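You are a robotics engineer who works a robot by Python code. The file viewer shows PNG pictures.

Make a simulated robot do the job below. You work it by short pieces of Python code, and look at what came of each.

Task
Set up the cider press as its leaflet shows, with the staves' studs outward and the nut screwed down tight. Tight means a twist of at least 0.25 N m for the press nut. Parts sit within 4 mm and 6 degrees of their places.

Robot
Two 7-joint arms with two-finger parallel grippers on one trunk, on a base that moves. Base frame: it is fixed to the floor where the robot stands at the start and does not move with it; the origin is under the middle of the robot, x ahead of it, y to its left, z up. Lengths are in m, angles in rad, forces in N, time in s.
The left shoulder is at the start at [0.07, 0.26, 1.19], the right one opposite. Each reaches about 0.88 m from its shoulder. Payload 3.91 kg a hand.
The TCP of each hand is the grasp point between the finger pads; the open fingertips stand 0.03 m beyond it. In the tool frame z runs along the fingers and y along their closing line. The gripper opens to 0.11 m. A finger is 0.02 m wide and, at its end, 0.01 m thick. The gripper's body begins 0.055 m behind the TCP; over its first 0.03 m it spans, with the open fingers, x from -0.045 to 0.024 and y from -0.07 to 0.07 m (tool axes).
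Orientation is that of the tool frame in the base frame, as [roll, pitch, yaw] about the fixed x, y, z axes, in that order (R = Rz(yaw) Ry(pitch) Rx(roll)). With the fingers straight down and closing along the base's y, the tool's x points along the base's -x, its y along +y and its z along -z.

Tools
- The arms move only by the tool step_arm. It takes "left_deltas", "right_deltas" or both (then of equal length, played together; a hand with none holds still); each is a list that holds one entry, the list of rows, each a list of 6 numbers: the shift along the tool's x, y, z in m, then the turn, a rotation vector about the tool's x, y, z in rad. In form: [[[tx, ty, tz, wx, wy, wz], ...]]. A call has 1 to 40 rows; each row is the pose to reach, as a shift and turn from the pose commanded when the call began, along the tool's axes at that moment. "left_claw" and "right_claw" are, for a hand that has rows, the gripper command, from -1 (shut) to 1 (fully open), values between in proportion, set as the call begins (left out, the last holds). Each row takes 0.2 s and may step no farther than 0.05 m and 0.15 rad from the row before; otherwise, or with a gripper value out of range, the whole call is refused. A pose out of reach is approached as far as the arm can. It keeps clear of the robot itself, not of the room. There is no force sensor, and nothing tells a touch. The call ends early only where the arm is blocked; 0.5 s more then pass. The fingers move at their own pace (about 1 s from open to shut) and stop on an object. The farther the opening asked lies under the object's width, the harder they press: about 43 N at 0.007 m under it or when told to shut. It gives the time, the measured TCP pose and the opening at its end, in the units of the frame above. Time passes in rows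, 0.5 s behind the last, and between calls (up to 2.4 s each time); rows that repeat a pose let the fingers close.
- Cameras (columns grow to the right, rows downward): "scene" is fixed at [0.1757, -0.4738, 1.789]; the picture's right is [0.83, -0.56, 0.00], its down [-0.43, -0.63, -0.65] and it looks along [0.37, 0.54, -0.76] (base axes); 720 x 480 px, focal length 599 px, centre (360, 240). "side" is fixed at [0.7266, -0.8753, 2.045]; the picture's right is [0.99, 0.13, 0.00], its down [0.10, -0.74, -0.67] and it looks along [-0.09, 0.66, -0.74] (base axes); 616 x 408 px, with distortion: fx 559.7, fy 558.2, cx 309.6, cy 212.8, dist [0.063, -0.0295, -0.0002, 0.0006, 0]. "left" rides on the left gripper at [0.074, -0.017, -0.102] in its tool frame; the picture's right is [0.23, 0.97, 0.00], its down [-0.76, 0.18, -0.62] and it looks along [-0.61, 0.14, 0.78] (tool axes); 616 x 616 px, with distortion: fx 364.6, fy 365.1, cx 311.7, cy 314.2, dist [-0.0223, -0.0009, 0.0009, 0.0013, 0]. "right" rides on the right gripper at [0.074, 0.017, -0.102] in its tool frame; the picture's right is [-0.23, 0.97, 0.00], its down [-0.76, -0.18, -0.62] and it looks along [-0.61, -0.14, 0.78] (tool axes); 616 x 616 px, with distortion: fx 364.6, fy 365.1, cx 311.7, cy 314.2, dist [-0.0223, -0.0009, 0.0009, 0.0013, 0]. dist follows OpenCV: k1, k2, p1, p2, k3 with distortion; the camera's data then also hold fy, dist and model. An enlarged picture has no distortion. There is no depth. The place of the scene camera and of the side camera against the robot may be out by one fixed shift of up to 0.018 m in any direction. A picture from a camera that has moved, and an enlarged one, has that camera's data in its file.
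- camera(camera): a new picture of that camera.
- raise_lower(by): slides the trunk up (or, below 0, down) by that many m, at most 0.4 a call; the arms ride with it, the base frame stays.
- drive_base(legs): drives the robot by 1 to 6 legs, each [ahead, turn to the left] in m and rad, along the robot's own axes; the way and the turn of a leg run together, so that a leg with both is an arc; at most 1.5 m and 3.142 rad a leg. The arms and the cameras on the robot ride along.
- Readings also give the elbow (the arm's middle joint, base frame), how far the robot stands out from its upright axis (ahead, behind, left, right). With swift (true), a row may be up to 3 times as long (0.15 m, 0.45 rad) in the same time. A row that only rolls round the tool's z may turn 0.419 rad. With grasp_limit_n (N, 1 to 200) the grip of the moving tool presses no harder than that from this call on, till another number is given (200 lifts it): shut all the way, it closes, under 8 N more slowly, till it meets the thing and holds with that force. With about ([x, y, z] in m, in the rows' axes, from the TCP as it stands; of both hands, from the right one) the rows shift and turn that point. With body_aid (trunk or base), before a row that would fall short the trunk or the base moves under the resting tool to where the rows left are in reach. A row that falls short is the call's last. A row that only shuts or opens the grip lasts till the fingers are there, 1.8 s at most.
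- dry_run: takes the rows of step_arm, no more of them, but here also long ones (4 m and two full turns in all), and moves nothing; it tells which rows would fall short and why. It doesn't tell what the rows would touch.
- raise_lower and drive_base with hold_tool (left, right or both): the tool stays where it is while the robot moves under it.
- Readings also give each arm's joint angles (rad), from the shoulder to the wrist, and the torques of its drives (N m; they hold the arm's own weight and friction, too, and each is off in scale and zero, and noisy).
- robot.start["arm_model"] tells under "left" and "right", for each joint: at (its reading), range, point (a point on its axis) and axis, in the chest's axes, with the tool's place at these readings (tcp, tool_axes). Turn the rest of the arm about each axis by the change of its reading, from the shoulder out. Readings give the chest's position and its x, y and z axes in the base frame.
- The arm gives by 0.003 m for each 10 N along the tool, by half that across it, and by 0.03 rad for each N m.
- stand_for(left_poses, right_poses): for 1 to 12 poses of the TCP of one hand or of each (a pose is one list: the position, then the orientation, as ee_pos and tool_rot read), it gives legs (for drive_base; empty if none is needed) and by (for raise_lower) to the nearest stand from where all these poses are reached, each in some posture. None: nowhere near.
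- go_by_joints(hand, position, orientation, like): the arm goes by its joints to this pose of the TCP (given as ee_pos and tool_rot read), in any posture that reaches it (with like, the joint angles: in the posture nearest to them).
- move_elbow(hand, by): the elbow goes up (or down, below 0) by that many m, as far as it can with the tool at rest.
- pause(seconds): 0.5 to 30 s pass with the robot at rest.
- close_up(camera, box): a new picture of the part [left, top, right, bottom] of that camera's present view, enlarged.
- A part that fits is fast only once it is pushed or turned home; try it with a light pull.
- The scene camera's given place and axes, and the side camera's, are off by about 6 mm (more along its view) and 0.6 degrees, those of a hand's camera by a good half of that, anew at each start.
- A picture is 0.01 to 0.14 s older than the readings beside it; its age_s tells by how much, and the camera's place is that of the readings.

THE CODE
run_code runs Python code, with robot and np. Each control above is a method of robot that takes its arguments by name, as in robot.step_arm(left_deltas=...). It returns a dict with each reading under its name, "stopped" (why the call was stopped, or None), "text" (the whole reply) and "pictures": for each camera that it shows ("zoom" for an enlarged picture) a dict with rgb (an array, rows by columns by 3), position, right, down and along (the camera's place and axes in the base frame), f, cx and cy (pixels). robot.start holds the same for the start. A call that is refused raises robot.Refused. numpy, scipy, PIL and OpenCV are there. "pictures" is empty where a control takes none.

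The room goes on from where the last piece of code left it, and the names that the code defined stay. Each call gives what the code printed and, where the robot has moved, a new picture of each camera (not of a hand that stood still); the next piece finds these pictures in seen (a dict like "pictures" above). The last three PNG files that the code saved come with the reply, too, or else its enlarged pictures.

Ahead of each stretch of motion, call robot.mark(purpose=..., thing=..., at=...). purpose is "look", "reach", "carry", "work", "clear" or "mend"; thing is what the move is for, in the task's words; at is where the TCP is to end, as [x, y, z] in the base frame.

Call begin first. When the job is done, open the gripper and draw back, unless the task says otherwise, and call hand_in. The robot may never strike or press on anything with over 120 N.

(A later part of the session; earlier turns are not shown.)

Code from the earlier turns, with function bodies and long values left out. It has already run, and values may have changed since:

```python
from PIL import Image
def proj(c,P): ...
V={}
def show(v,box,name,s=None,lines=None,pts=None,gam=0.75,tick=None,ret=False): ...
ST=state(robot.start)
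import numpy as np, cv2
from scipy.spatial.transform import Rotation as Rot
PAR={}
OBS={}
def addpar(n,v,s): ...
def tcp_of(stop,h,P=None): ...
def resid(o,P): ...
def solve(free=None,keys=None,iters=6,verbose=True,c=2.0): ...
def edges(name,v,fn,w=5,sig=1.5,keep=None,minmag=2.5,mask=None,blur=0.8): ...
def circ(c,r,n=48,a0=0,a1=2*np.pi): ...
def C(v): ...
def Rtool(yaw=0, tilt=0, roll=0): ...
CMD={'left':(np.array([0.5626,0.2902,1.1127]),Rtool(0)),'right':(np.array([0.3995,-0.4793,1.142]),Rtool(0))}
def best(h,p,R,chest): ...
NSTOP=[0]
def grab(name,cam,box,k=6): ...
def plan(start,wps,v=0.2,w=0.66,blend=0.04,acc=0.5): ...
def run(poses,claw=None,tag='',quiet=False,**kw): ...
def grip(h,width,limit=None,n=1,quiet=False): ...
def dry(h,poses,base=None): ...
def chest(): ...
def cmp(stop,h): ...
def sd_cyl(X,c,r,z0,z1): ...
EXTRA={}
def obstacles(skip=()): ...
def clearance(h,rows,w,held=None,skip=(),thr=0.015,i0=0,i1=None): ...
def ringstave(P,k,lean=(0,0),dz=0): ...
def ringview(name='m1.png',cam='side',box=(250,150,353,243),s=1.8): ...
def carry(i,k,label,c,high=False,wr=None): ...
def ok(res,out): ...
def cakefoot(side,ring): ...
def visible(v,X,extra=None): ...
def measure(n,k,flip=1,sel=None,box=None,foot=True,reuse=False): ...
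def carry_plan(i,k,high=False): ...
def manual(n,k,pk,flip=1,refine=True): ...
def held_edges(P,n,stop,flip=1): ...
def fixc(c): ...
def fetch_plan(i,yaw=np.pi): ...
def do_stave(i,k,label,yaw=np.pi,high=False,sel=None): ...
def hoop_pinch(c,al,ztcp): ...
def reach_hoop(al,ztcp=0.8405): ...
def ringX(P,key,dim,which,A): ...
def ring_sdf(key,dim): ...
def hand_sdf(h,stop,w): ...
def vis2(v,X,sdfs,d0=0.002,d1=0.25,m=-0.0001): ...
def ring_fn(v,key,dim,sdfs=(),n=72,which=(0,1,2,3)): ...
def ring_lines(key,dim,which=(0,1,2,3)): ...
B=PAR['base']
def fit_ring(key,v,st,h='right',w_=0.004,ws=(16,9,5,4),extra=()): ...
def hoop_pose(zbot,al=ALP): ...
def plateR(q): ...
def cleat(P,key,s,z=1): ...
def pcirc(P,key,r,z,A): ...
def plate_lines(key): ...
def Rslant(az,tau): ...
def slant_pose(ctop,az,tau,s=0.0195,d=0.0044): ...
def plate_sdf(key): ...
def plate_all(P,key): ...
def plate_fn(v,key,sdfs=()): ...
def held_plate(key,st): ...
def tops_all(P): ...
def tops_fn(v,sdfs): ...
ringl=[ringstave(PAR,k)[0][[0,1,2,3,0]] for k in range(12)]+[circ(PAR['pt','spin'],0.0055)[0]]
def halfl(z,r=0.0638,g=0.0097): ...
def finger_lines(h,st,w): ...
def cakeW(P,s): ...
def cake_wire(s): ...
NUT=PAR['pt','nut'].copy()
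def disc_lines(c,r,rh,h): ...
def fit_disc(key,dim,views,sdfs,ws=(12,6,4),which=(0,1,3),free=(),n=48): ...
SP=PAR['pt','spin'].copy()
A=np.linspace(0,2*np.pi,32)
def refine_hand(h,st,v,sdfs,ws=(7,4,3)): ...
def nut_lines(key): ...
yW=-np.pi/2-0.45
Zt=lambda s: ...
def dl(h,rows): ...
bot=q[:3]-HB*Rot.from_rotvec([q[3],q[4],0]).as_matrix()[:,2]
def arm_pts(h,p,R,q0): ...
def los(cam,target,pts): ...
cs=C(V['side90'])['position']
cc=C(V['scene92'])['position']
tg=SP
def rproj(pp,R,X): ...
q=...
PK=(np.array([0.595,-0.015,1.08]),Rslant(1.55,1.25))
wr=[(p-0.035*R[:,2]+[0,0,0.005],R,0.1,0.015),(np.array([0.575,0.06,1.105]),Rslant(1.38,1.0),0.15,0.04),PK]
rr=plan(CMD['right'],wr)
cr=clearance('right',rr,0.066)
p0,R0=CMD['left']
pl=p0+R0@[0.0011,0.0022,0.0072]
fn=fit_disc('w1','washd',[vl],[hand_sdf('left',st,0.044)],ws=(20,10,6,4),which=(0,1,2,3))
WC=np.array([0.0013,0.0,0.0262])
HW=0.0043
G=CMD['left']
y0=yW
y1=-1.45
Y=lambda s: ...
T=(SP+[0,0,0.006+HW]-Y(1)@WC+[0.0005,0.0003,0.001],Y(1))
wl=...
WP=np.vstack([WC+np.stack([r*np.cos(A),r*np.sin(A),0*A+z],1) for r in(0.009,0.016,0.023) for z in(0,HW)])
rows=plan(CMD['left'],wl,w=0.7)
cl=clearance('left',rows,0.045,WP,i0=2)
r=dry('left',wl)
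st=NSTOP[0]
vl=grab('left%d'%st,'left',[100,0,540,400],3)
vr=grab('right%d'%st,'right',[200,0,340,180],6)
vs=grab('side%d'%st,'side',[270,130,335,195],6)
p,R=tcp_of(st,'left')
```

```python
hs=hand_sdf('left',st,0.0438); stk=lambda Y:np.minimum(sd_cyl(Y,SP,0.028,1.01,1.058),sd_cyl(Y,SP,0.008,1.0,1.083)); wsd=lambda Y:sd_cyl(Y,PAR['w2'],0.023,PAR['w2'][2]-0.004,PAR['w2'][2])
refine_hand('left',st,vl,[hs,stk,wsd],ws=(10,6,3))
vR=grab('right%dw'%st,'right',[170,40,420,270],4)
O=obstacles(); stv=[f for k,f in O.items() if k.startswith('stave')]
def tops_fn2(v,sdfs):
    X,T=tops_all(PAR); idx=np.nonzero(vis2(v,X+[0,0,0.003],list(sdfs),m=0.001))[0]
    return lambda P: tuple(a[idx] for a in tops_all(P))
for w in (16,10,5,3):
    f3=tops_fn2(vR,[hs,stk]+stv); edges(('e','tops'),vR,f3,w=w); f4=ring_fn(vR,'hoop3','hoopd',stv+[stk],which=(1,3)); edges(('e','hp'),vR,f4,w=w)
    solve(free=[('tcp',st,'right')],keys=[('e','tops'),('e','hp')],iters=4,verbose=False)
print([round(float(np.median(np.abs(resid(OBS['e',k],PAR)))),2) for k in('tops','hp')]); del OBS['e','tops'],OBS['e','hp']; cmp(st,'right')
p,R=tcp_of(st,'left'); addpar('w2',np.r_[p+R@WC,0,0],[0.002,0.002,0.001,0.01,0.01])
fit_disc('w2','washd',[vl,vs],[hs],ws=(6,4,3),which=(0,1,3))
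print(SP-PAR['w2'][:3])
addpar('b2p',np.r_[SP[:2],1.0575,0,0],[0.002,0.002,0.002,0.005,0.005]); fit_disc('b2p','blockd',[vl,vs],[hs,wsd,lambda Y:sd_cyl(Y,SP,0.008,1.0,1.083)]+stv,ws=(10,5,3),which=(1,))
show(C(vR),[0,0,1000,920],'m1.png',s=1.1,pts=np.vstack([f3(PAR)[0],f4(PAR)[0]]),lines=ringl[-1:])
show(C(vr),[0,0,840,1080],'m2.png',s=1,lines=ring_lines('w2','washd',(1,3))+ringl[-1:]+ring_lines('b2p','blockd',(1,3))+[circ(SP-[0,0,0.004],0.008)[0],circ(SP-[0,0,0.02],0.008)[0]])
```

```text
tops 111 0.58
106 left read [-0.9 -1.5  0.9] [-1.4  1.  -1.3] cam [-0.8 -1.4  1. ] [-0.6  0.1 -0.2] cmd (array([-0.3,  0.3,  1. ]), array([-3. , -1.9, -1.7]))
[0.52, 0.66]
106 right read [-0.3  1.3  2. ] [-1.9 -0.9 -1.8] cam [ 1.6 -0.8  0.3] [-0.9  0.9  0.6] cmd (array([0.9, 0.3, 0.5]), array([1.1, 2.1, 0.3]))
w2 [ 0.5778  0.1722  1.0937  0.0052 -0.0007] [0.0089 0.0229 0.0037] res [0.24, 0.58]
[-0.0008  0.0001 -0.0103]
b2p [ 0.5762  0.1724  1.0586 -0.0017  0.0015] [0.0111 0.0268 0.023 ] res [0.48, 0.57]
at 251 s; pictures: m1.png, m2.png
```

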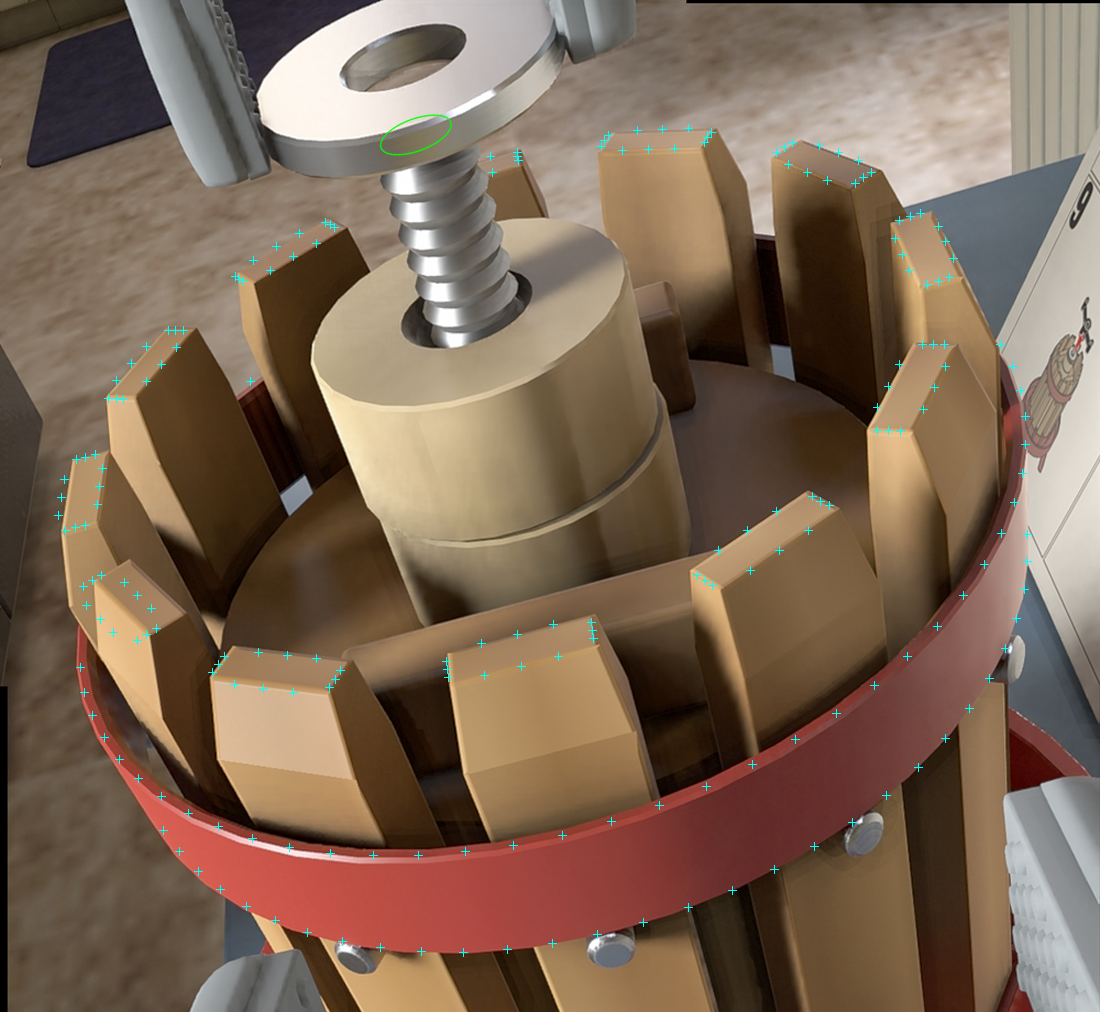

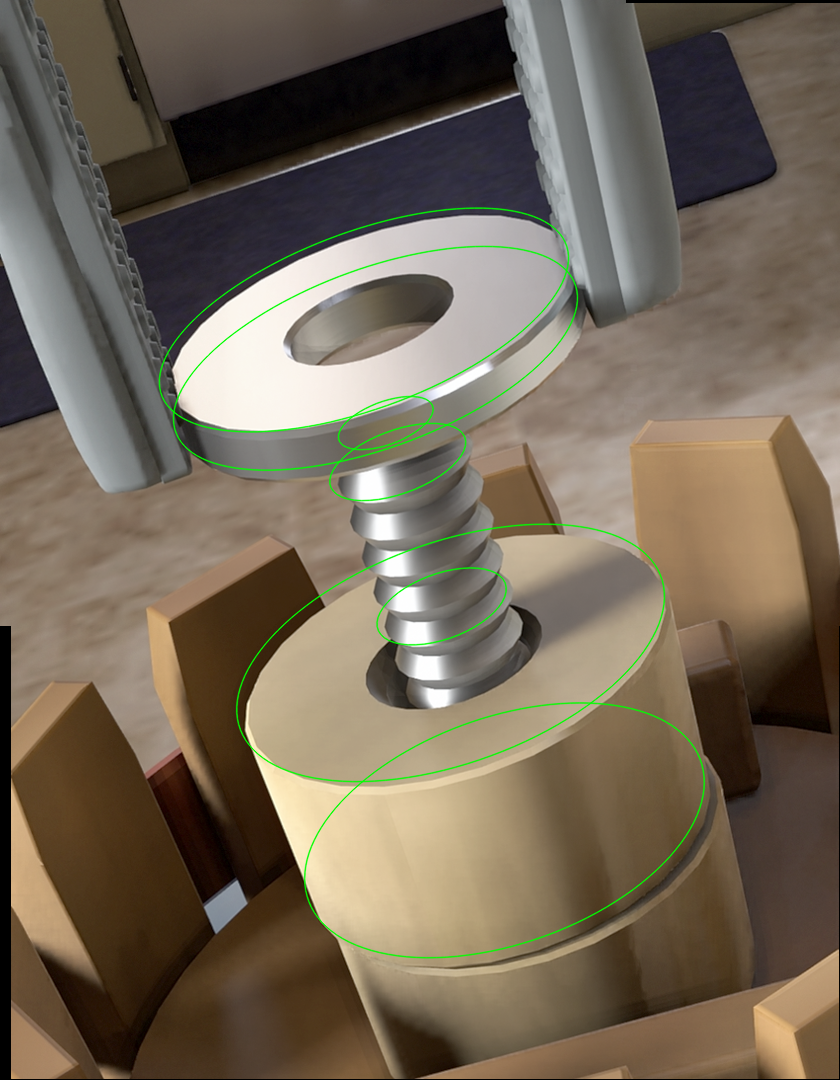

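```python
p0,R0=CMD['left']; pc=p0+[-0.0009,0.0,0]; h=0.006; zb=1.0894
run({'left':[(pc+[0,0,z],R0) for z in (-h+0.0035,-h+0.001,-h-0.0015,-h-0.004,-h-0.007)]},tag='thread washer')
e=ST['left']['p'][2]-CMD['left'][0][2]; assert e<0.002
D=1.0585-zb-0.0002; z0=-h-0.007
run({'left':[(pc+[0,0,z0+(D-z0)*s],R0) for s in (0.3,0.62,0.87,1.0)]},tag='lower washer')
st=NSTOP[0]; vr=grab('right%d'%st,'right',[215,30,335,180],6)
show(C(vr),[0,0,720,900],'m2.png',s=1.1)
```

```text
left t 252.0 p [0.5771 0.1704 1.1072] err mm [ 0.3 -0.8 -0.7] mrad [ 3.8  2.1 -2.6] w 0.0438 chest z 1.412 
   q [ 1.74  -0.138 -1.929  1.808 -1.164  0.079  2.033] tq [18.91  0.93  6.57 -0.88 -0.04 -0.17 -0.14]
left t 253.3 p [0.5764 0.1702 1.0892] err mm [-0.4 -1.  -0.6] mrad [ 3.8  2.1 -2.6] w 0.0438 chest z 1.412 
   q [ 1.703 -0.145 -1.953  1.791 -1.154  0.047  2.019] tq [19.09  0.25  6.37 -0.94  0.01 -0.06 -0.09]
at 253 s; pictures: scene, left, side, m2.png
```

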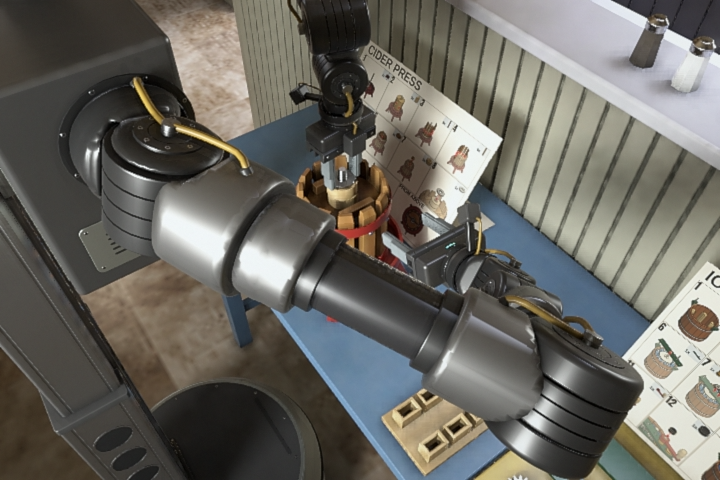

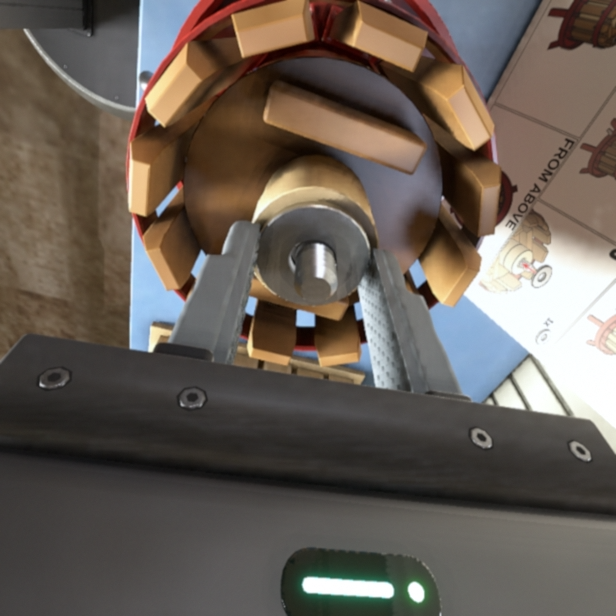

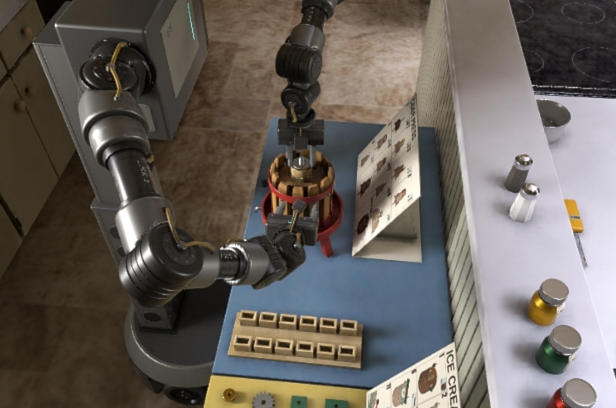

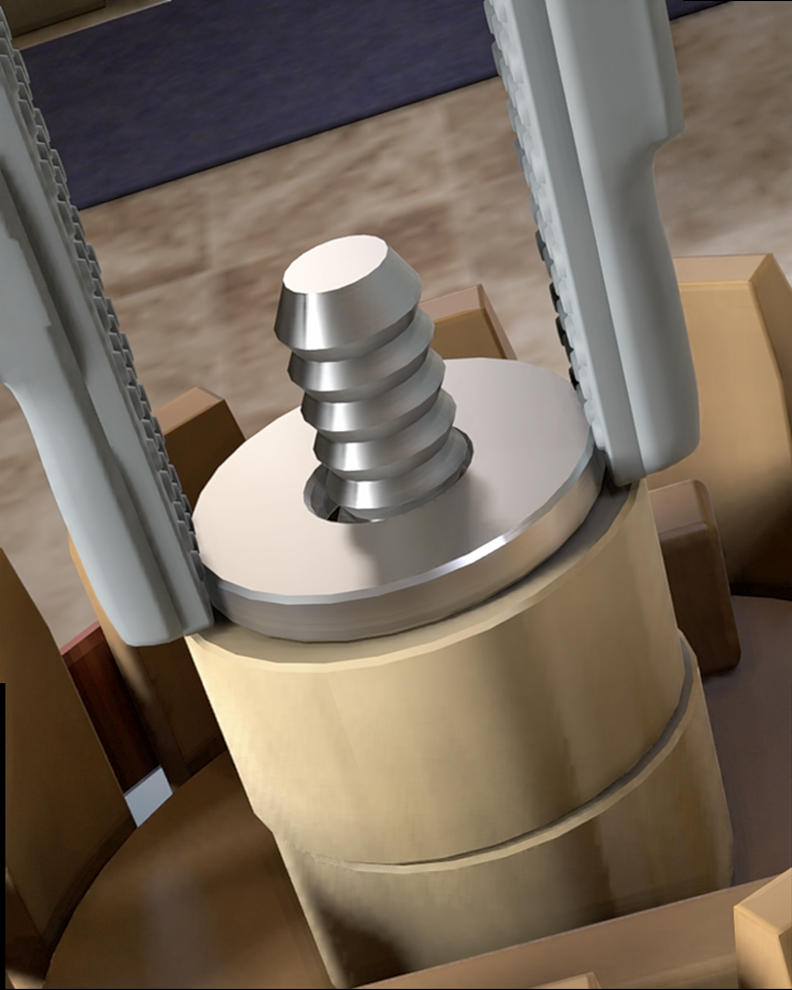

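```python
def nutR(q): return Rot.from_rotvec([q[4],q[5],0]).as_matrix()@Rot.from_euler('z',q[3]).as_matrix()
addpar('nutp',[0.5046,0.3237,0.8288,0.085,0,0],[0.002,0.002,0.002,0.05,0.003,0.003])
addpar('nutd',[0.0178,0.009,0.029,0.066,0.009,0.0095,-0.017,-0.008,0.006,0.0058,0.003],[0.0005,0.0005,0.002,0.002,0.0006,0.003,0.003,0.003,0.001,0.0006,0.001])
def nut_circles(d):
    o=[(0,0,d[0]),(0,0,d[1]),(0,-d[2],d[0])]
    for s in(-1,1): o+=[(s*d[3],d[5],d[9]),(s*d[3],d[5]-d[10],d[4]),(s*d[3],d[6],d[4])]
    return o
def nut_all(P,key,n=24):
    q=P[key]; R=nutR(q); A=np.arange(n)*2*np.pi/n; X=np.vstack([np.stack([x+r*np.cos(A),r*np.sin(A),z+0*A],1) for x,z,r in nut_circles(P['nutd'])]); T=np.tile(np.stack([-np.sin(A),np.cos(A),0*A],1),(9,1))
    return X@R.T+q[:3],T@R.T
def nut_sdf(key):
    q=PAR[key].copy(); d=PAR['nutd'].copy(); R=nutR(q)
    def f(Y):
        L=(Y-q[:3])@R; o=[sd_cyl(L,np.zeros(2),d[0],-d[2],0),np.maximum(np.hypot(L[:,1],L[:,2]-d[7])-d[8],np.abs(L[:,0])-d[3])]
        for s in(-1,1): o+=[sd_cyl(L,np.array([s*d[3],0]),d[4],d[6],d[5]-d[10]),sd_cyl(L,np.array([s*d[3],0]),d[9],d[6],d[5])]
        return np.min(o,0)
    return f
def nut_fn(v,key,sdfs=()):
    X,T=nut_all(PAR,key); idx=np.nonzero(vis2(v,X,[nut_sdf(key)]+list(sdfs)))[0]
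    return lambda P: tuple(a[idx] for a in nut_all(P,key))
def nut_lines(key):
    X=nut_all(PAR,key,36)[0].reshape(9,36,3); q=PAR[key]; d=PAR['nutd']; R=nutR(q)
    return [np.vstack([x,x[:1]]) for x in X]+[np.array([[s*d[0],y,d[7]+z],[s*(d[3]-d[4]),y,d[7]+z]])@R.T+q[:3] for s in(-1,1) for y,z in ((d[8],0),(-d[8],0),(0,d[8]))]
dish=lambda Y:sd_cyl(Y,B,0.114,0.87,0.902)
va,vb=V['left87n'],V['scene0']
for w in (10,6,4,3):
    edges(('e','n',0),va,nut_fn(va,'nutp'),w=w); edges(('e','n',1),vb,nut_fn(vb,'nutp',[dish]),w=min(w,6))
    solve(free=['nutp','nutd'],keys=[('e','n',0),('e','n',1)],iters=4,verbose=False)
print(PAR['nutp'],PAR['nutd'],[round(float(np.median(np.abs(resid(OBS['e','n',k],PAR)))),2) for k in(0,1)]); del OBS['e','n',0],OBS['e','n',1]
ims=[np.array(show(C(va),[50,70,850,620],'x',s=1.1,lines=nut_lines('nutp'),gam=0.5,ret=True))]
c=proj(C(vb),NUT[None])[0]; ims.append(np.array(show(C(vb),[c[0]-200,c[1]-110,c[0]+200,c[1]+140],'x',s=2.2,lines=nut_lines('nutp'),gam=0.5,ret=True)))
Image.fromarray(np.vstack([a[:,:880] for a in ims])).save('m2.png')
# yaw range of the left hand on the spindle's axis
for z in (1.128,1.105):
  for lo,hi in ((-6.3,-0.3),(-6.45,-0.45),(-6.4,-0.55),(-6.5,-0.55)):
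    P_=np.array([SP[0],SP[1],z]); ys=np.r_[hi,np.linspace(hi,lo,8)[1:]]
    r=robot.dry_run(left_deltas=dl('left',[(P_,Rtool(y)) for y in ys])); print(z,lo,hi,r['text'][:130])
```

```text
[ 0.5044  0.3233  0.8288  0.0523 -0.0018  0.0062] [ 0.0179  0.0085  0.0288  0.0661  0.0087  0.0109 -0.0141 -0.008   0.006   0.0061  0.0041] [0.47, 0.38]
1.128 -6.3 -0.3 left hand would fall short: row 1, 7, 8 (row 1: joint 5, 7 at its end (1 is at the shoulder); short by 0.004 m and 0.122 rad; anot
1.128 -6.45 -0.45 left hand would fall short: row 6, 7, 8 (row 6: joint 5, 7 at its end (1 is at the shoulder); short by 0.002 m and 1.955 rad; anot
1.128 -6.4 -0.55 left hand would fall short: row 6, 7, 8 (row 6: joint 5, 7 at its end (1 is at the shoulder); short by 0.002 m and 1.972 rad; anot
1.128 -6.5 -0.55 left hand would fall short: row 6, 7, 8 (row 6: joint 5, 7 at its end (1 is at the shoulder); short by 0.001 m and 1.902 rad; anot
1.105 -6.3 -0.3 left hand would fall short: row 1, 7, 8 (row 1: joint 5, 7 at its end (1 is at the shoulder); short by 0.002 m and 0.087 rad; anot
1.105 -6.45 -0.45 left hand would fall short: row 6, 7, 8 (row 6: joint 5, 7 at its end (1 is at the shoulder); short by 0.002 m and 1.937 rad; anot
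1.105 -6.4 -0.55 left hand would fall short: row 6, 7, 8 (row 6: joint 5, 7 at its end (1 is at the shoulder); short by 0.002 m and 1.937 rad; anot
1.105 -6.5 -0.55 left hand would fall short: row 6, 7, 8 (row 6: joint 5, 7 at its end (1 is at the shoulder); short by 0.001 m and 1.885 rad; anot
at 253 s; pictures: scene, side, m2.png
```

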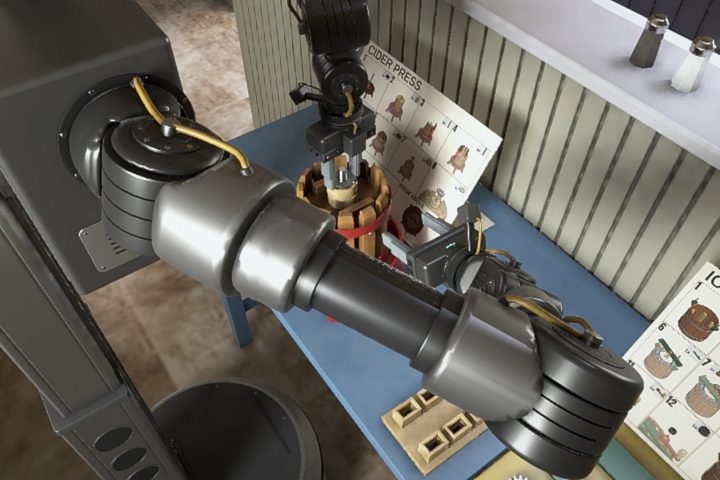

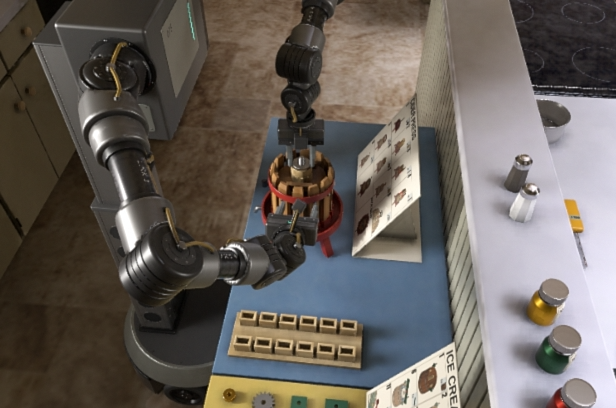

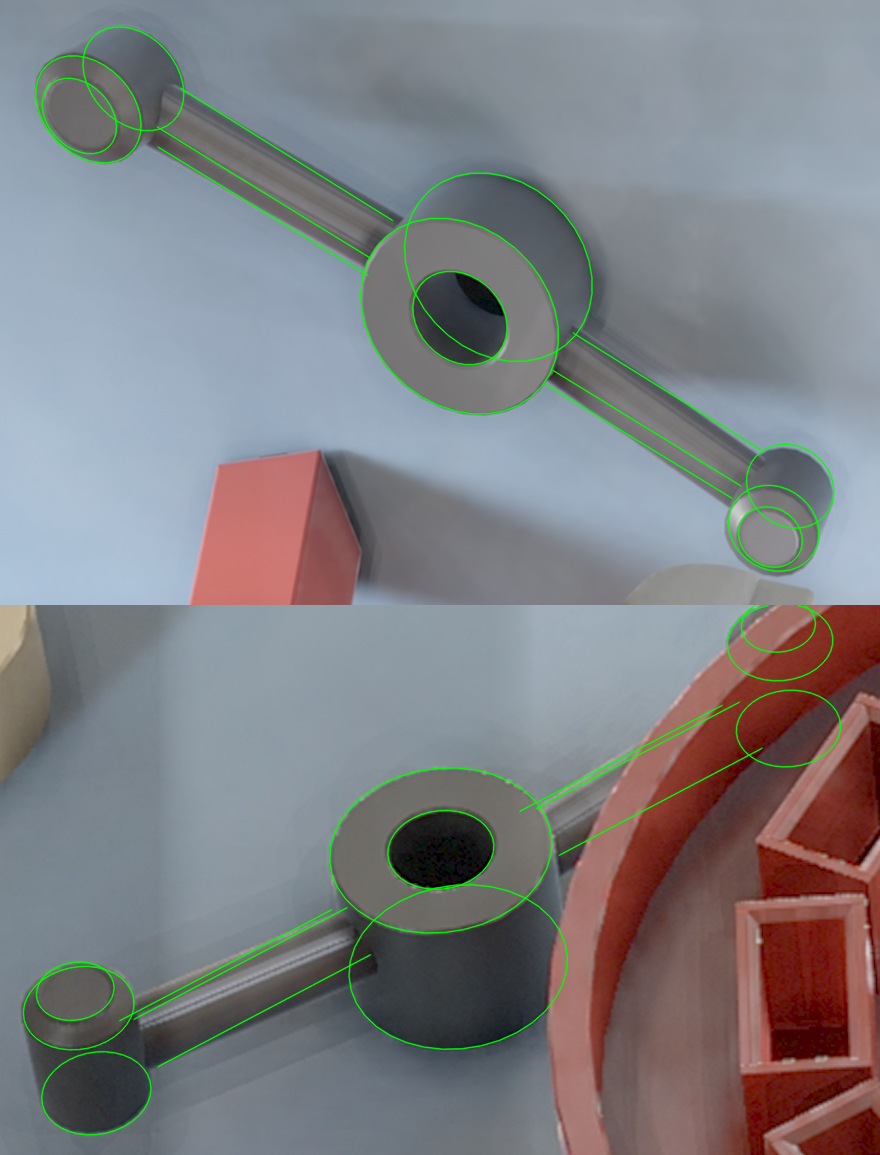

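```python
def rollrows(h,pts_yaws,y0):
    p0,R0=CMD[h]; return [[[float(x) for x in np.r_[R0.T@(p-p0),0,0,-(y-y0)]] for p,y in pts_yaws]]
for z in (1.128,1.108):
  for lo,hi in ((-6.3,-0.45),(-6.4,-0.5),(-6.5,-0.55),(-6.6,-0.55)):
    P_=np.array([SP[0],SP[1],z]); ys=np.linspace(hi,lo,8)
    r=robot.dry_run(left_deltas=rollrows('left',[(P_,y) for y in ys],-1.45)); print(z,lo,hi,r['text'][:130])
for y in (-0.45,):
    GN=(np.array([0.5044,0.3233,0.8288-0.0128+0.03]),Rtool(y)); sv=CMD['left']; CMD['left']=(GN[0]+[0,0,0.2],GN[1]); e_=EXTRA.pop('nut'); EXTRA['nut']=nut_sdf('nutp')
    print(y,clearance('left',[(GN[0]+[0,0,0.1],GN[1]),GN],0.052)); CMD['left']=sv; print(best('left',GN[0],GN[1],chest()))
```

```text
1.128 -6.3 -0.45 every row is in reach
1.128 -6.4 -0.5 every row is in reach
1.128 -6.5 -0.55 every row is in reach
1.128 -6.6 -0.55 every row is in reach
1.108 -6.3 -0.45 every row is in reach
1.108 -6.4 -0.5 every row is in reach
1.108 -6.5 -0.55 every row is in reach
1.108 -6.6 -0.55 every row is in reach
-0.45 {'nut': (8.0, 1), 'dish': (4.4, 1)}
(np.float64(0.4317687077165977), array([ 1.0589,  0.2529, -2.05  ,  1.7345, -1.0343, -0.5836,  2.5446]))
at 253 s; pictures: scene, side
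```

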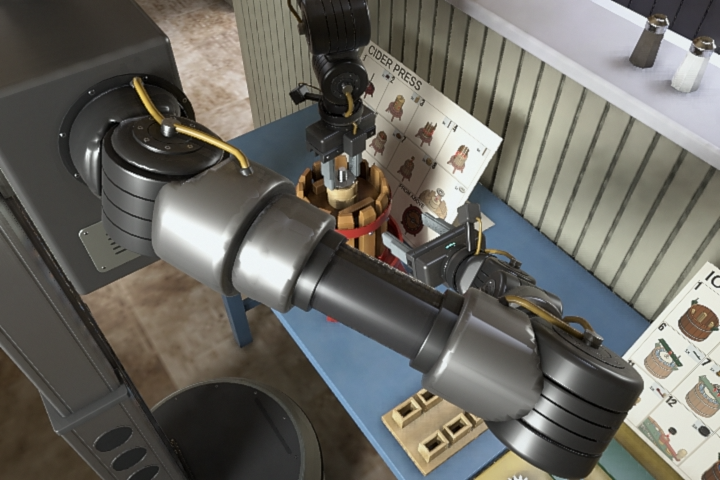

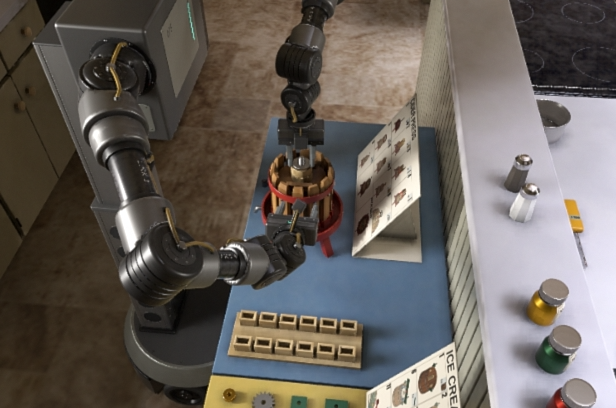

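```python
EXTRA['b1']=lambda X: sd_cyl(X,SP,0.027,1.010,1.063)
p,R=CMD['left']; y0=-1.45; y1=-0.5; Y=lambda s:Rtool(y0+s*(y1-y0)); NP=PAR['nutp'].copy()
GN=(np.array([NP[0]+0.0005,NP[1]+0.0005,NP[2]-0.012+0.03]),Y(1))
wl=[(np.array([p[0],p[1],1.118]),R,0.1,0.01),(np.array([0.545,0.275,1.12]),Y(0.35),0.2,0.04),(np.array([0.502,0.332,1.03]),Y(0.9),0.2,0.04),(GN[0]+[-0.001,0.002,0.05],GN[1],0.18,0.02),(GN[0],GN[1],0.07)]
rows=plan(CMD['left'],wl,w=0.7); cl=clearance('left',rows,0.054); print(len(rows),cl); r=dry('left',wl); assert 'every row' in r['text'] and all(v[0]>4 or v[1]==0 for v in cl.values())
robot.mark(purpose='clear',thing='washer',at=[float(x) for x in wl[0][0]])
grip('left',0.054)
robot.mark(purpose='reach',thing='press nut',at=[float(x) for x in GN[0]])
run({'left':rows},tag='to nut')
st=NSTOP[0]; vl=grab('left%d'%st,'left',[160,30,500,400],3); vr=grab('right%d'%st,'right',[215,30,335,180],6)
show(C(vl),[0,0,1020,1110],'m1.png',s=1,lines=nut_lines('nutp'),gam=0.6)
show(C(vr),[0,0,720,900],'m2.png',s=0.8)
```

```text
15 {'b1': (0.5, 0), 'nut': (8.1, 13), 'dish': (6.7, 14)}
every row is in reach
left t 253.9 p [0.5766 0.1698 1.0888] err mm [-0.2 -1.4 -1. ] mrad [ 3.8  2.1 -2.6] w 0.0534 chest z 1.4121 
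   q [ 1.703 -0.147 -1.953  1.787 -1.154  0.047  2.018] tq [19.01  0.61  6.58 -0.92 -0.08 -0.1  -0.04]
left t 257.4 p [0.5055 0.3237 0.8462] err mm [ 0.6 -0.1 -0.6] mrad [ 2.4  3.2 -4.6] w 0.0534 chest z 1.4128 
   q [ 1.084  0.239 -2.091  1.733 -1.005 -0.562  2.505] tq [16.54 -0.65  4.67  3.43 -0.03 -0.17 -0.02]
at 257 s; pictures: scene, left, side, m1.png, m2.png
```

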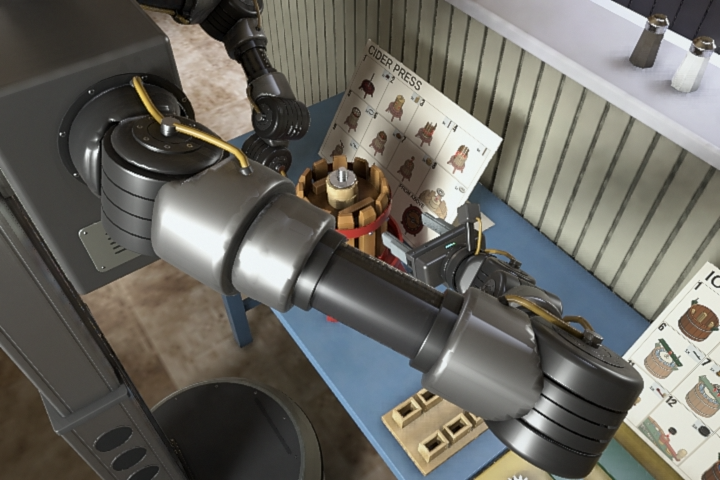

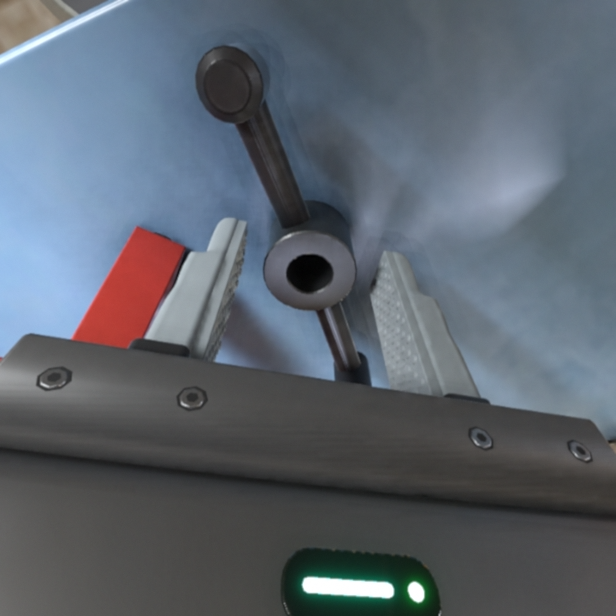

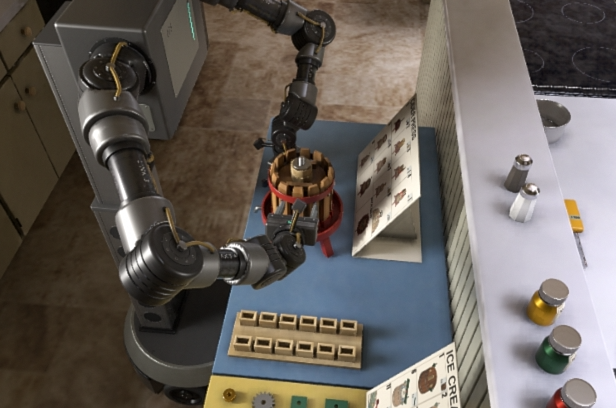

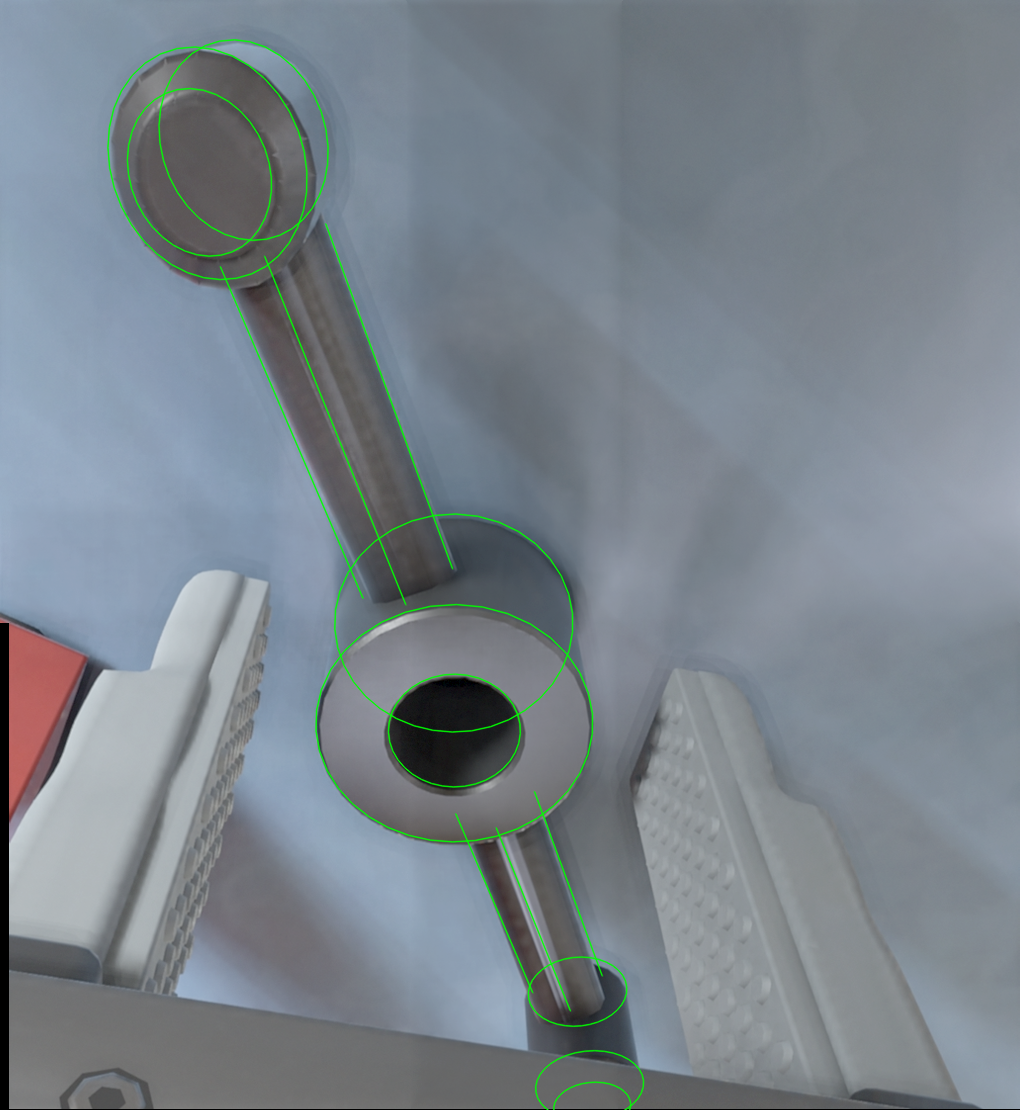

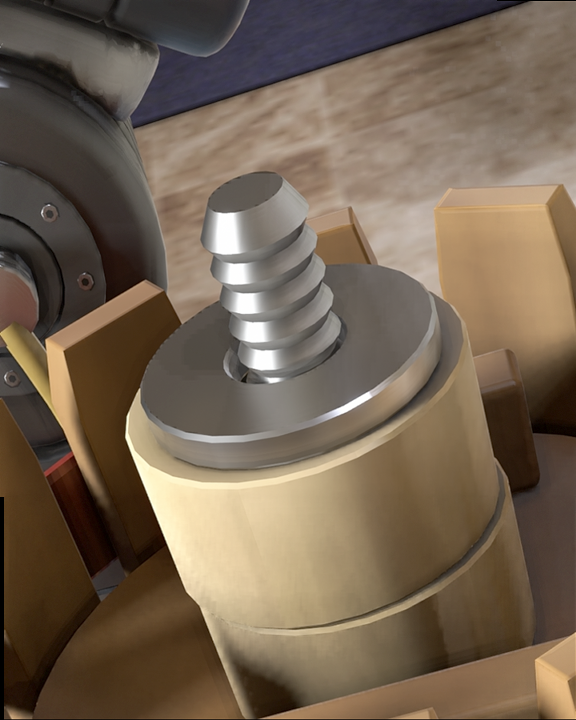

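```python
hs=hand_sdf('left',st,0.0534)
addpar('nut0',PAR['nutp'].copy(),[0.002,0.002,0.001,0.05,0.003,0.003])
for w in (8,5,3):
    edges(('e','n',0),va,nut_fn(va,'nut0'),w=min(w,4)); edges(('e','n',1),vb,nut_fn(vb,'nut0',[dish]),w=min(w,4)); edges(('e','n',2),vl,nut_fn(vl,'nut0',[hs]),w=w)
    solve(free=['nut0','nutd',('tcp',st,'left')],keys=[('e','n',i) for i in range(3)],iters=4,verbose=False)
print(PAR['nut0'],PAR['nutd'],[round(float(np.median(np.abs(resid(OBS['e','n',k],PAR)))),2) for k in(0,1,2)]); cmp(st,'left')
for i in range(3): del OBS['e','n',i]
p,R=tcp_of(st,'left'); NC=R.T@(PAR['nut0'][:3]-p); print('hub top in tool',NC,'axis in tool',R.T@nutR(PAR['nut0'])[:,2])
show(C(vl),[150,480,800,950],'m1.png',s=1.8,lines=nut_lines('nut0')[:3]+finger_lines('left',st,0.0534),gam=0.6)
```

```text
[ 0.5044  0.3231  0.8286  0.0459 -0.001   0.0008] [ 0.0179  0.0086  0.0287  0.066   0.0088  0.0112 -0.0132 -0.008   0.006   0.0059  0.0035] [0.31, 0.22, 0.36]
110 left read [ 0.7 -0.1 -0.2] [-0.5 -0.2 -0.3] cam [0.1 0.3 0.6] [ 0.4  0.1 -0.4] cmd (array([0.1, 0. , 0.4]), array([-2.9, -3.5,  4.3]))
hub top in tool [-0.     -0.0008  0.0178] axis in tool [ 0.0042  0.0021 -1.    ]
at 257 s; pictures: m1.png
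```

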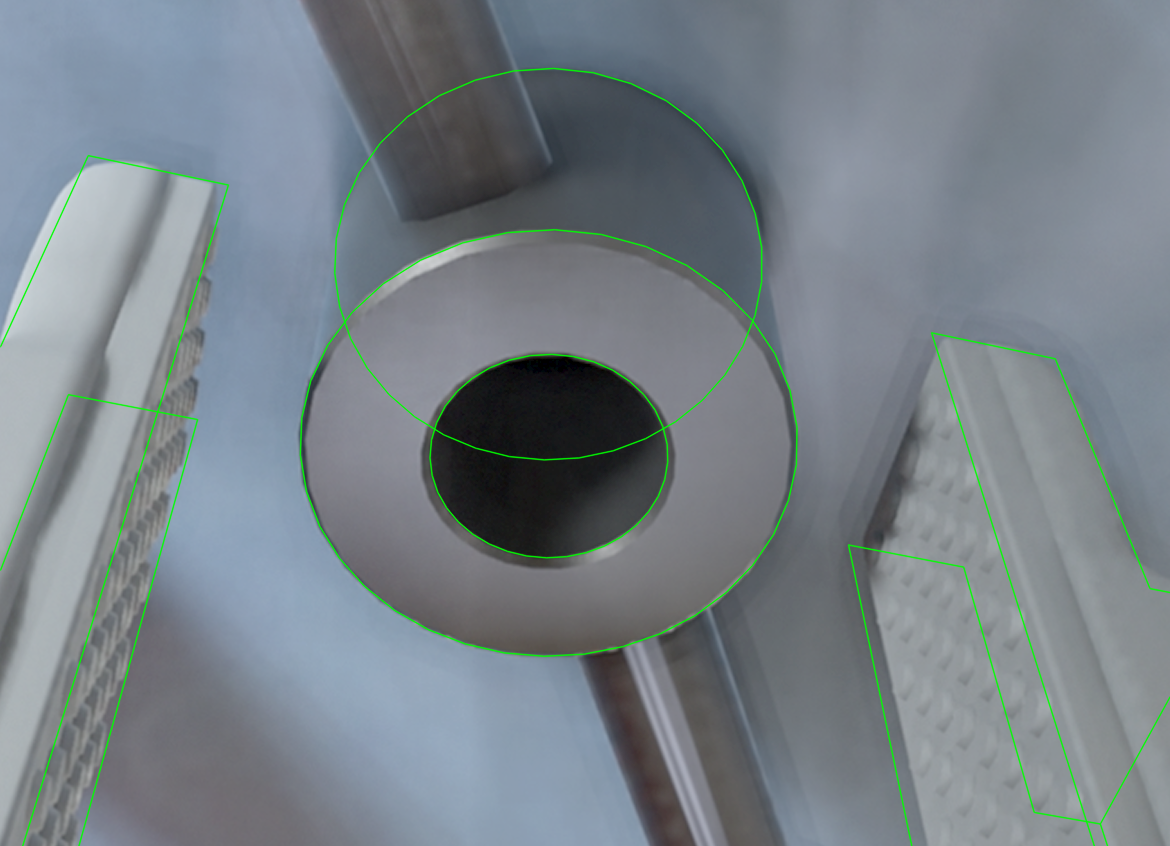

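```python
NC[1]=0; HN_=PAR['nutd'][2]; del EXTRA['nut']
G=CMD['left']; y0=-0.5; y1=-0.62; Y=lambda s:Rtool(y0+s*(y1-y0)); NOFF=PAR['nut0'][3]-y0   # arms' heading minus the hand's yaw
Lv=Rot.from_rotvec([-0.002,-0.002,0]).as_matrix()
T=(SP+[0,0,0.005+HN_]-Y(1)@NC+[0.0002,0.0003,0.001],Lv@Y(1))
wl=[(G[0]+[-0.001,0.002,0.05],G[1],0.1,0.015),(np.array([0.503,0.328,1.06]),Y(0.2),0.2,0.04),(np.array([0.545,0.25,1.155]),Y(0.7),0.2,0.04),(T[0]+[-0.001,0.003,0.012],T[1],0.15,0.01),(T[0],T[1],0.05)]
p,R=tcp_of(st,'left'); NPts=(nut_all(PAR,'nut0')[0]-p)@R
rows=plan(CMD['left'],wl,w=0.7); cl=clearance('left',rows,0.036,NPts,i0=2); print(len(rows),cl); r=dry('left',wl); assert 'every row' in r['text'] and all(v[0]>5 for v in cl.values())
grip('left',0.0); assert 0.032<ST['left']['w']<0.037
robot.mark(purpose='carry',thing='press nut',at=[float(x) for x in T[0]-[0,0,0.01]])
run({'left':rows},tag='nut over'); LY=[y1]
def nut_look(key,guess=None,prior=(0.001,0.001,0.002,0.03,0.01,0.01),wide=True,ws=(7,4,3),w=0.035):
    st=NSTOP[0]; vl=grab('left%d'%st,'left',[100,0,540,400],3); vs=grab('side%d'%st,'side',[255,120,353,200],6); vr=grab('right%d'%st,'right',[140,0,400,200],4)
    if guess is None:
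        p,R=tcp_of(st,'left'); guess=np.r_[p+R@NC,np.arctan2(-R[1,0],-R[0,0])+NOFF,0,0]
    addpar(key,guess,prior); hs=hand_sdf('left',st,w); ns=nut_sdf(key)
    refine_hand('left',st,vl,[hs,stk,ns],ws=(10,6,3))
    for ww in (10,5,3):
        f3=tops_fn2(vr,[hs,stk,ns]+stv); edges(('e','tops'),vr,f3,w=ww); solve(free=[('tcp',st,'right')],keys=[('e','tops')],iters=4,verbose=False)
    del OBS['e','tops']
    return st,vl,vs,vr
def nut_fit(key,st,views,w=0.035,ws=(7,4,3)):
    hs=hand_sdf('left',st,w); ks=[('e','n',i) for i in range(len(views))]
    for ww in ws:
        for k,vv in zip(ks,views): edges(k,vv,nut_fn(vv,key,[hs,stk]),w=ww)
        solve(free=[key],keys=ks,iters=4,verbose=False)
    print(key,np.round(PAR[key],4),'res',[round(float(np.median(np.abs(resid(OBS[k],PAR)))),2) for k in ks])
    for k in ks: del OBS[k]
st,vl,vs,vr=nut_look('nut1')
p,R=tcp_of(st,'left'); addpar('nut1',np.r_[p+R@NC,y1+NOFF,0,0],[0.001,0.001,0.001,0.03,0.02,0.02])
nut_fit('nut1',st,[vl,vs,vr])
q=PAR['nut1']; bot=q[:3]-HN_*nutR(q)[:,2]; print('tip - nut bottom',np.round(1000*(SP-bot),2),'hub in tool',R.T@(q[:3]-p),R.T@nutR(q)[:,2])
show(C(vl),[100,50,1200,1150],'m1.png',s=0.9,lines=nut_lines('nut1')[:9]+ringl,gam=0.7)
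show(C(vr),[0,0,1040,800],'m2.png',s=1.1,lines=nut_lines('nut1')[:9]+ringl+[circ(SP-[0,0,0.005],0.008)[0]])
```

```text
14 {'spindle': (11.6, 13)}
left hand would fall short: row 2, 3 (row 2: joint 5, 7 at its end (1 is at the shoulder); short by 0.031 m and 0.0 rad; another posture of the arm reaches the last pose; with body_aid the robot looks for a place from which the rows are in reach)
Traceback (most recent call last):
  File "code149", line 7, in <module>
    rows=plan(CMD['left'],wl,w=0.7); cl=clearance('left',rows,0.036,NPts,i0=2); print(len(rows),cl); r=dry('left',wl); assert 'every row' in r['text'] and all(v[0]>5 for v in cl.values())
                                                                                                                              ^^^^^^^^^^^^^^^^^^^^^^^^^^^^^^^^^^^^^^^^^^^^^^^^^^^^^^^^^^^^^
AssertionError
at 257 s; pictures: scene, side
```

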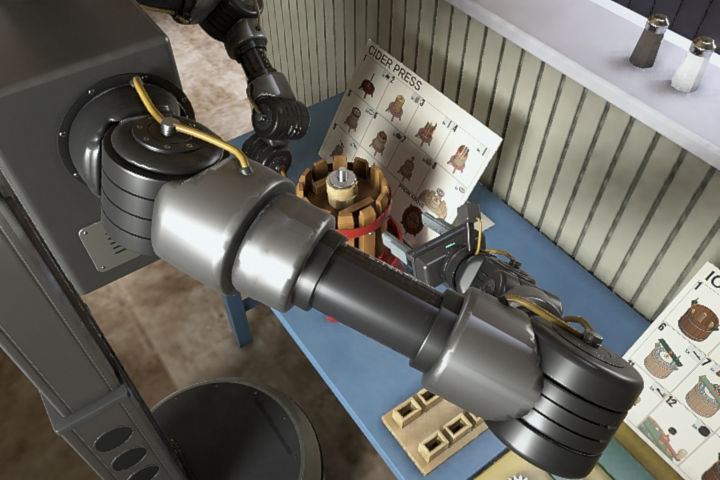

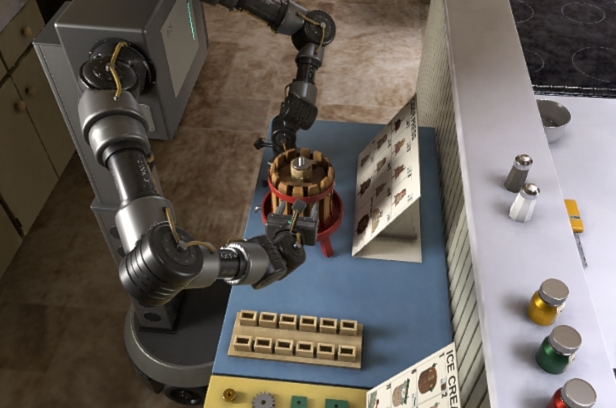

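```python
qq=ST['left']['q'].copy()
for P_ in ((0.504,0.326,0.897),(0.503,0.328,1.0),(0.503,0.328,1.06),(0.53,0.33,1.0),(0.54,0.32,1.06),(0.545,0.25,1.155),(0.565,0.25,1.15),(0.577,0.172,1.147),(0.577,0.172,1.135),(0.577,0.172,1.11)):
    for j3 in (-2.09,-1.9):
        q0=qq.copy(); q0[2]=j3; q,okk,pts=arm_pts('left',np.array(P_),Rtool(-0.6),q0); print(P_,okk,np.round(q,2))
```

```text
(0.504, 0.326, 0.897) True [ 1.19  0.24 -2.09  1.9  -1.1  -0.54  2.58]
(0.504, 0.326, 0.897) True [ 1.07  0.3  -1.9   1.89 -1.26 -0.6   2.53]
(0.503, 0.328, 1.0) True [ 1.46  0.21 -2.09  2.19 -1.18 -0.4   2.89]
(0.503, 0.328, 1.0) True [ 1.33  0.27 -1.9   2.19 -1.38 -0.42  2.87]
(0.503, 0.328, 1.06) True [ 1.65  0.18 -2.09  2.33 -1.14 -0.28  3.02]
(0.503, 0.328, 1.06) True [ 1.51  0.24 -1.9   2.33 -1.36 -0.28  3.02]
(0.53, 0.33, 1.0) True [ 1.48  0.23 -2.09  2.12 -1.14 -0.35  2.78]
(0.53, 0.33, 1.0) True [ 1.35  0.29 -1.9   2.11 -1.34 -0.38  2.76]
(0.54, 0.32, 1.06) True [ 1.67  0.2  -2.09  2.2  -1.1  -0.2   2.88]
(0.54, 0.32, 1.06) True [ 1.54  0.25 -1.9   2.19 -1.31 -0.22  2.86]
(0.545, 0.25, 1.155) True [ 2.02 -0.01 -2.09  2.17 -0.9   0.1   3.05]
(0.545, 0.25, 1.155) True [ 1.87  0.06 -1.9   2.17 -1.15  0.08  3.03]
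(0.565, 0.25, 1.15) True [ 1.98  0.01 -2.09  2.11 -0.93  0.12  2.98]
(0.565, 0.25, 1.15) True [ 1.84  0.07 -1.9   2.09 -1.17  0.08  2.94]
(0.577, 0.172, 1.147) True [ 1.99 -0.19 -2.09  1.88 -0.89  0.23  2.99]
(0.577, 0.172, 1.147) True [ 1.84 -0.12 -1.9   1.86 -1.15  0.16  2.92]
(0.577, 0.172, 1.135) True [ 1.95 -0.19 -2.09  1.87 -0.9   0.2   2.98]
(0.577, 0.172, 1.135) True [ 1.8  -0.12 -1.9   1.84 -1.17  0.13  2.91]
(0.577, 0.172, 1.11) True [ 1.87 -0.19 -2.09  1.84 -0.94  0.14  2.95]
(0.577, 0.172, 1.11) True [ 1.72 -0.12 -1.9   1.82 -1.2   0.07  2.88]
at 257 s; pictures: none, as the robot has not moved
```

```python
y0=-0.5; y1=-0.70; Y=lambda s:Rtool(y0+s*(y1-y0))
T=(SP+[0,0,0.005+HN_]-Y(1)@NC+[0.0002,0.0003,0.001],Lv@Y(1))
wl=[(G[0]+[0.001,0.003,0.05],G[1],0.1,0.015),(np.array([0.535,0.325,1.05]),Y(0.8),0.2,0.04),(np.array([0.565,0.25,1.152]),Y(1),0.2,0.04),(T[0]+[0,0.003,0.012],T[1],0.15,0.01),(T[0],T[1],0.05)]
rows=plan(CMD['left'],wl,w=0.7); cl=clearance('left',rows,0.036,NPts,i0=0); print(len(rows),cl); r=dry('left',wl); assert 'every row' in r['text'] and all(v[0]>5 or k=='table' for k,v in cl.items())
grip('left',0.0); assert 0.032<ST['left']['w']<0.037
robot.mark(purpose='carry',thing='press nut',at=[float(x) for x in T[0]-[0,0,0.01]])
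run({'left':rows},tag='nut over'); LY=[y1]
def nut_look(key,guess=None,prior=(0.001,0.001,0.002,0.03,0.01,0.01),w=0.035):
    st=NSTOP[0]; vl=grab('left%d'%st,'left',[100,0,540,400],3); vs=grab('side%d'%st,'side',[255,120,353,200],6); vr=grab('right%d'%st,'right',[140,0,400,200],4)
    if guess is None:
        p,R=tcp_of(st,'left'); guess=np.r_[p+R@NC,np.arctan2(-R[1,0],-R[0,0])+NOFF,0,0]
    addpar(key,guess,prior); hs=hand_sdf('left',st,w); ns=nut_sdf(key)
    refine_hand('left',st,vl,[hs,stk,ns],ws=(10,6,3))
    for ww in (10,5,3):
        f3=tops_fn2(vr,[hs,stk,ns]+stv); edges(('e','tops'),vr,f3,w=ww); solve(free=[('tcp',st,'right')],keys=[('e','tops')],iters=4,verbose=False)
    del OBS['e','tops']
    return st,vl,vs,vr
def nut_fit(key,st,views,w=0.035,ws=(7,4,3)):
    hs=hand_sdf('left',st,w); ks=[('e','n',i) for i in range(len(views))]
    for ww in ws:
        for k,vv in zip(ks,views): edges(k,vv,nut_fn(vv,key,[hs,stk]),w=ww)
        solve(free=[key],keys=ks,iters=4,verbose=False)
    print(key,np.round(PAR[key],4),'res',[round(float(np.median(np.abs(resid(OBS[k],PAR)))),2) for k in ks])
    for k in ks: del OBS[k]
st,vl,vs,vr=nut_look('nut1')
p,R=tcp_of(st,'left'); addpar('nut1',np.r_[p+R@NC,y1+NOFF,0,0],[0.001,0.001,0.001,0.03,0.02,0.02])
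nut_fit('nut1',st,[vl,vs,vr])
q=PAR['nut1']; bot=q[:3]-HN_*nutR(q)[:,2]; print('tip - nut bottom',np.round(1000*(SP-bot),2),'hub in tool',R.T@(q[:3]-p),R.T@nutR(q)[:,2])
show(C(vl),[100,50,1200,1150],'m1.png',s=0.9,lines=nut_lines('nut1')[:9]+ringl,gam=0.7)
show(C(vr),[0,0,1040,800],'m2.png',s=1.1,lines=nut_lines('nut1')[:9]+ringl+[circ(SP-[0,0,0.005],0.008)[0]])
```

```text
14 {'dish': (8.4, 0), 'table': (3.6, 0), 'spindle': (11.6, 13)}
every row is in reach
left t 258.4 p [0.5056 0.3236 0.8461] err mm [ 0.7 -0.2 -0.7] mrad [ 2.4  3.2 -4.6] w 0.0355 chest z 1.4128 
   q [ 1.084  0.237 -2.091  1.731 -1.005 -0.562  2.505] tq [16.6  -0.39  4.79  3.11  0.01 -0.21 -0.11]
left t 261.9 p [0.5777 0.1714 1.1369] err mm [ 0.5 -1.1  1. ] mrad [-0.1 -1.4 -1.6] w 0.0355 chest z 1.4147 
   q [ 1.766 -0.117 -1.861  1.836 -1.22   0.103  2.796] tq [20.42  2.49  7.27 -1.17 -0.02 -0.03 -0.03]
tops 92 0.6
112 left read [0.8 0.4 2.2] [-2.   0.6 -0.9] cam [ 0.9 -1.8  0.7] [-0.6  0.2 -0.4] cmd (array([0.3, 1.6, 1.2]), array([-1.9,  2. ,  0.7]))
nut1 [ 0.577   0.171   1.1167 -0.1522  0.0005 -0.0078] res [0.58, 0.47, 1.06]
tip - nut bottom [-0.27  1.25 -4.59] hub in tool [-0.     0.     0.018] [ 0.0025 -0.003  -1.    ]
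at 262 s; pictures: scene, left, side, m1.png, m2.png
```

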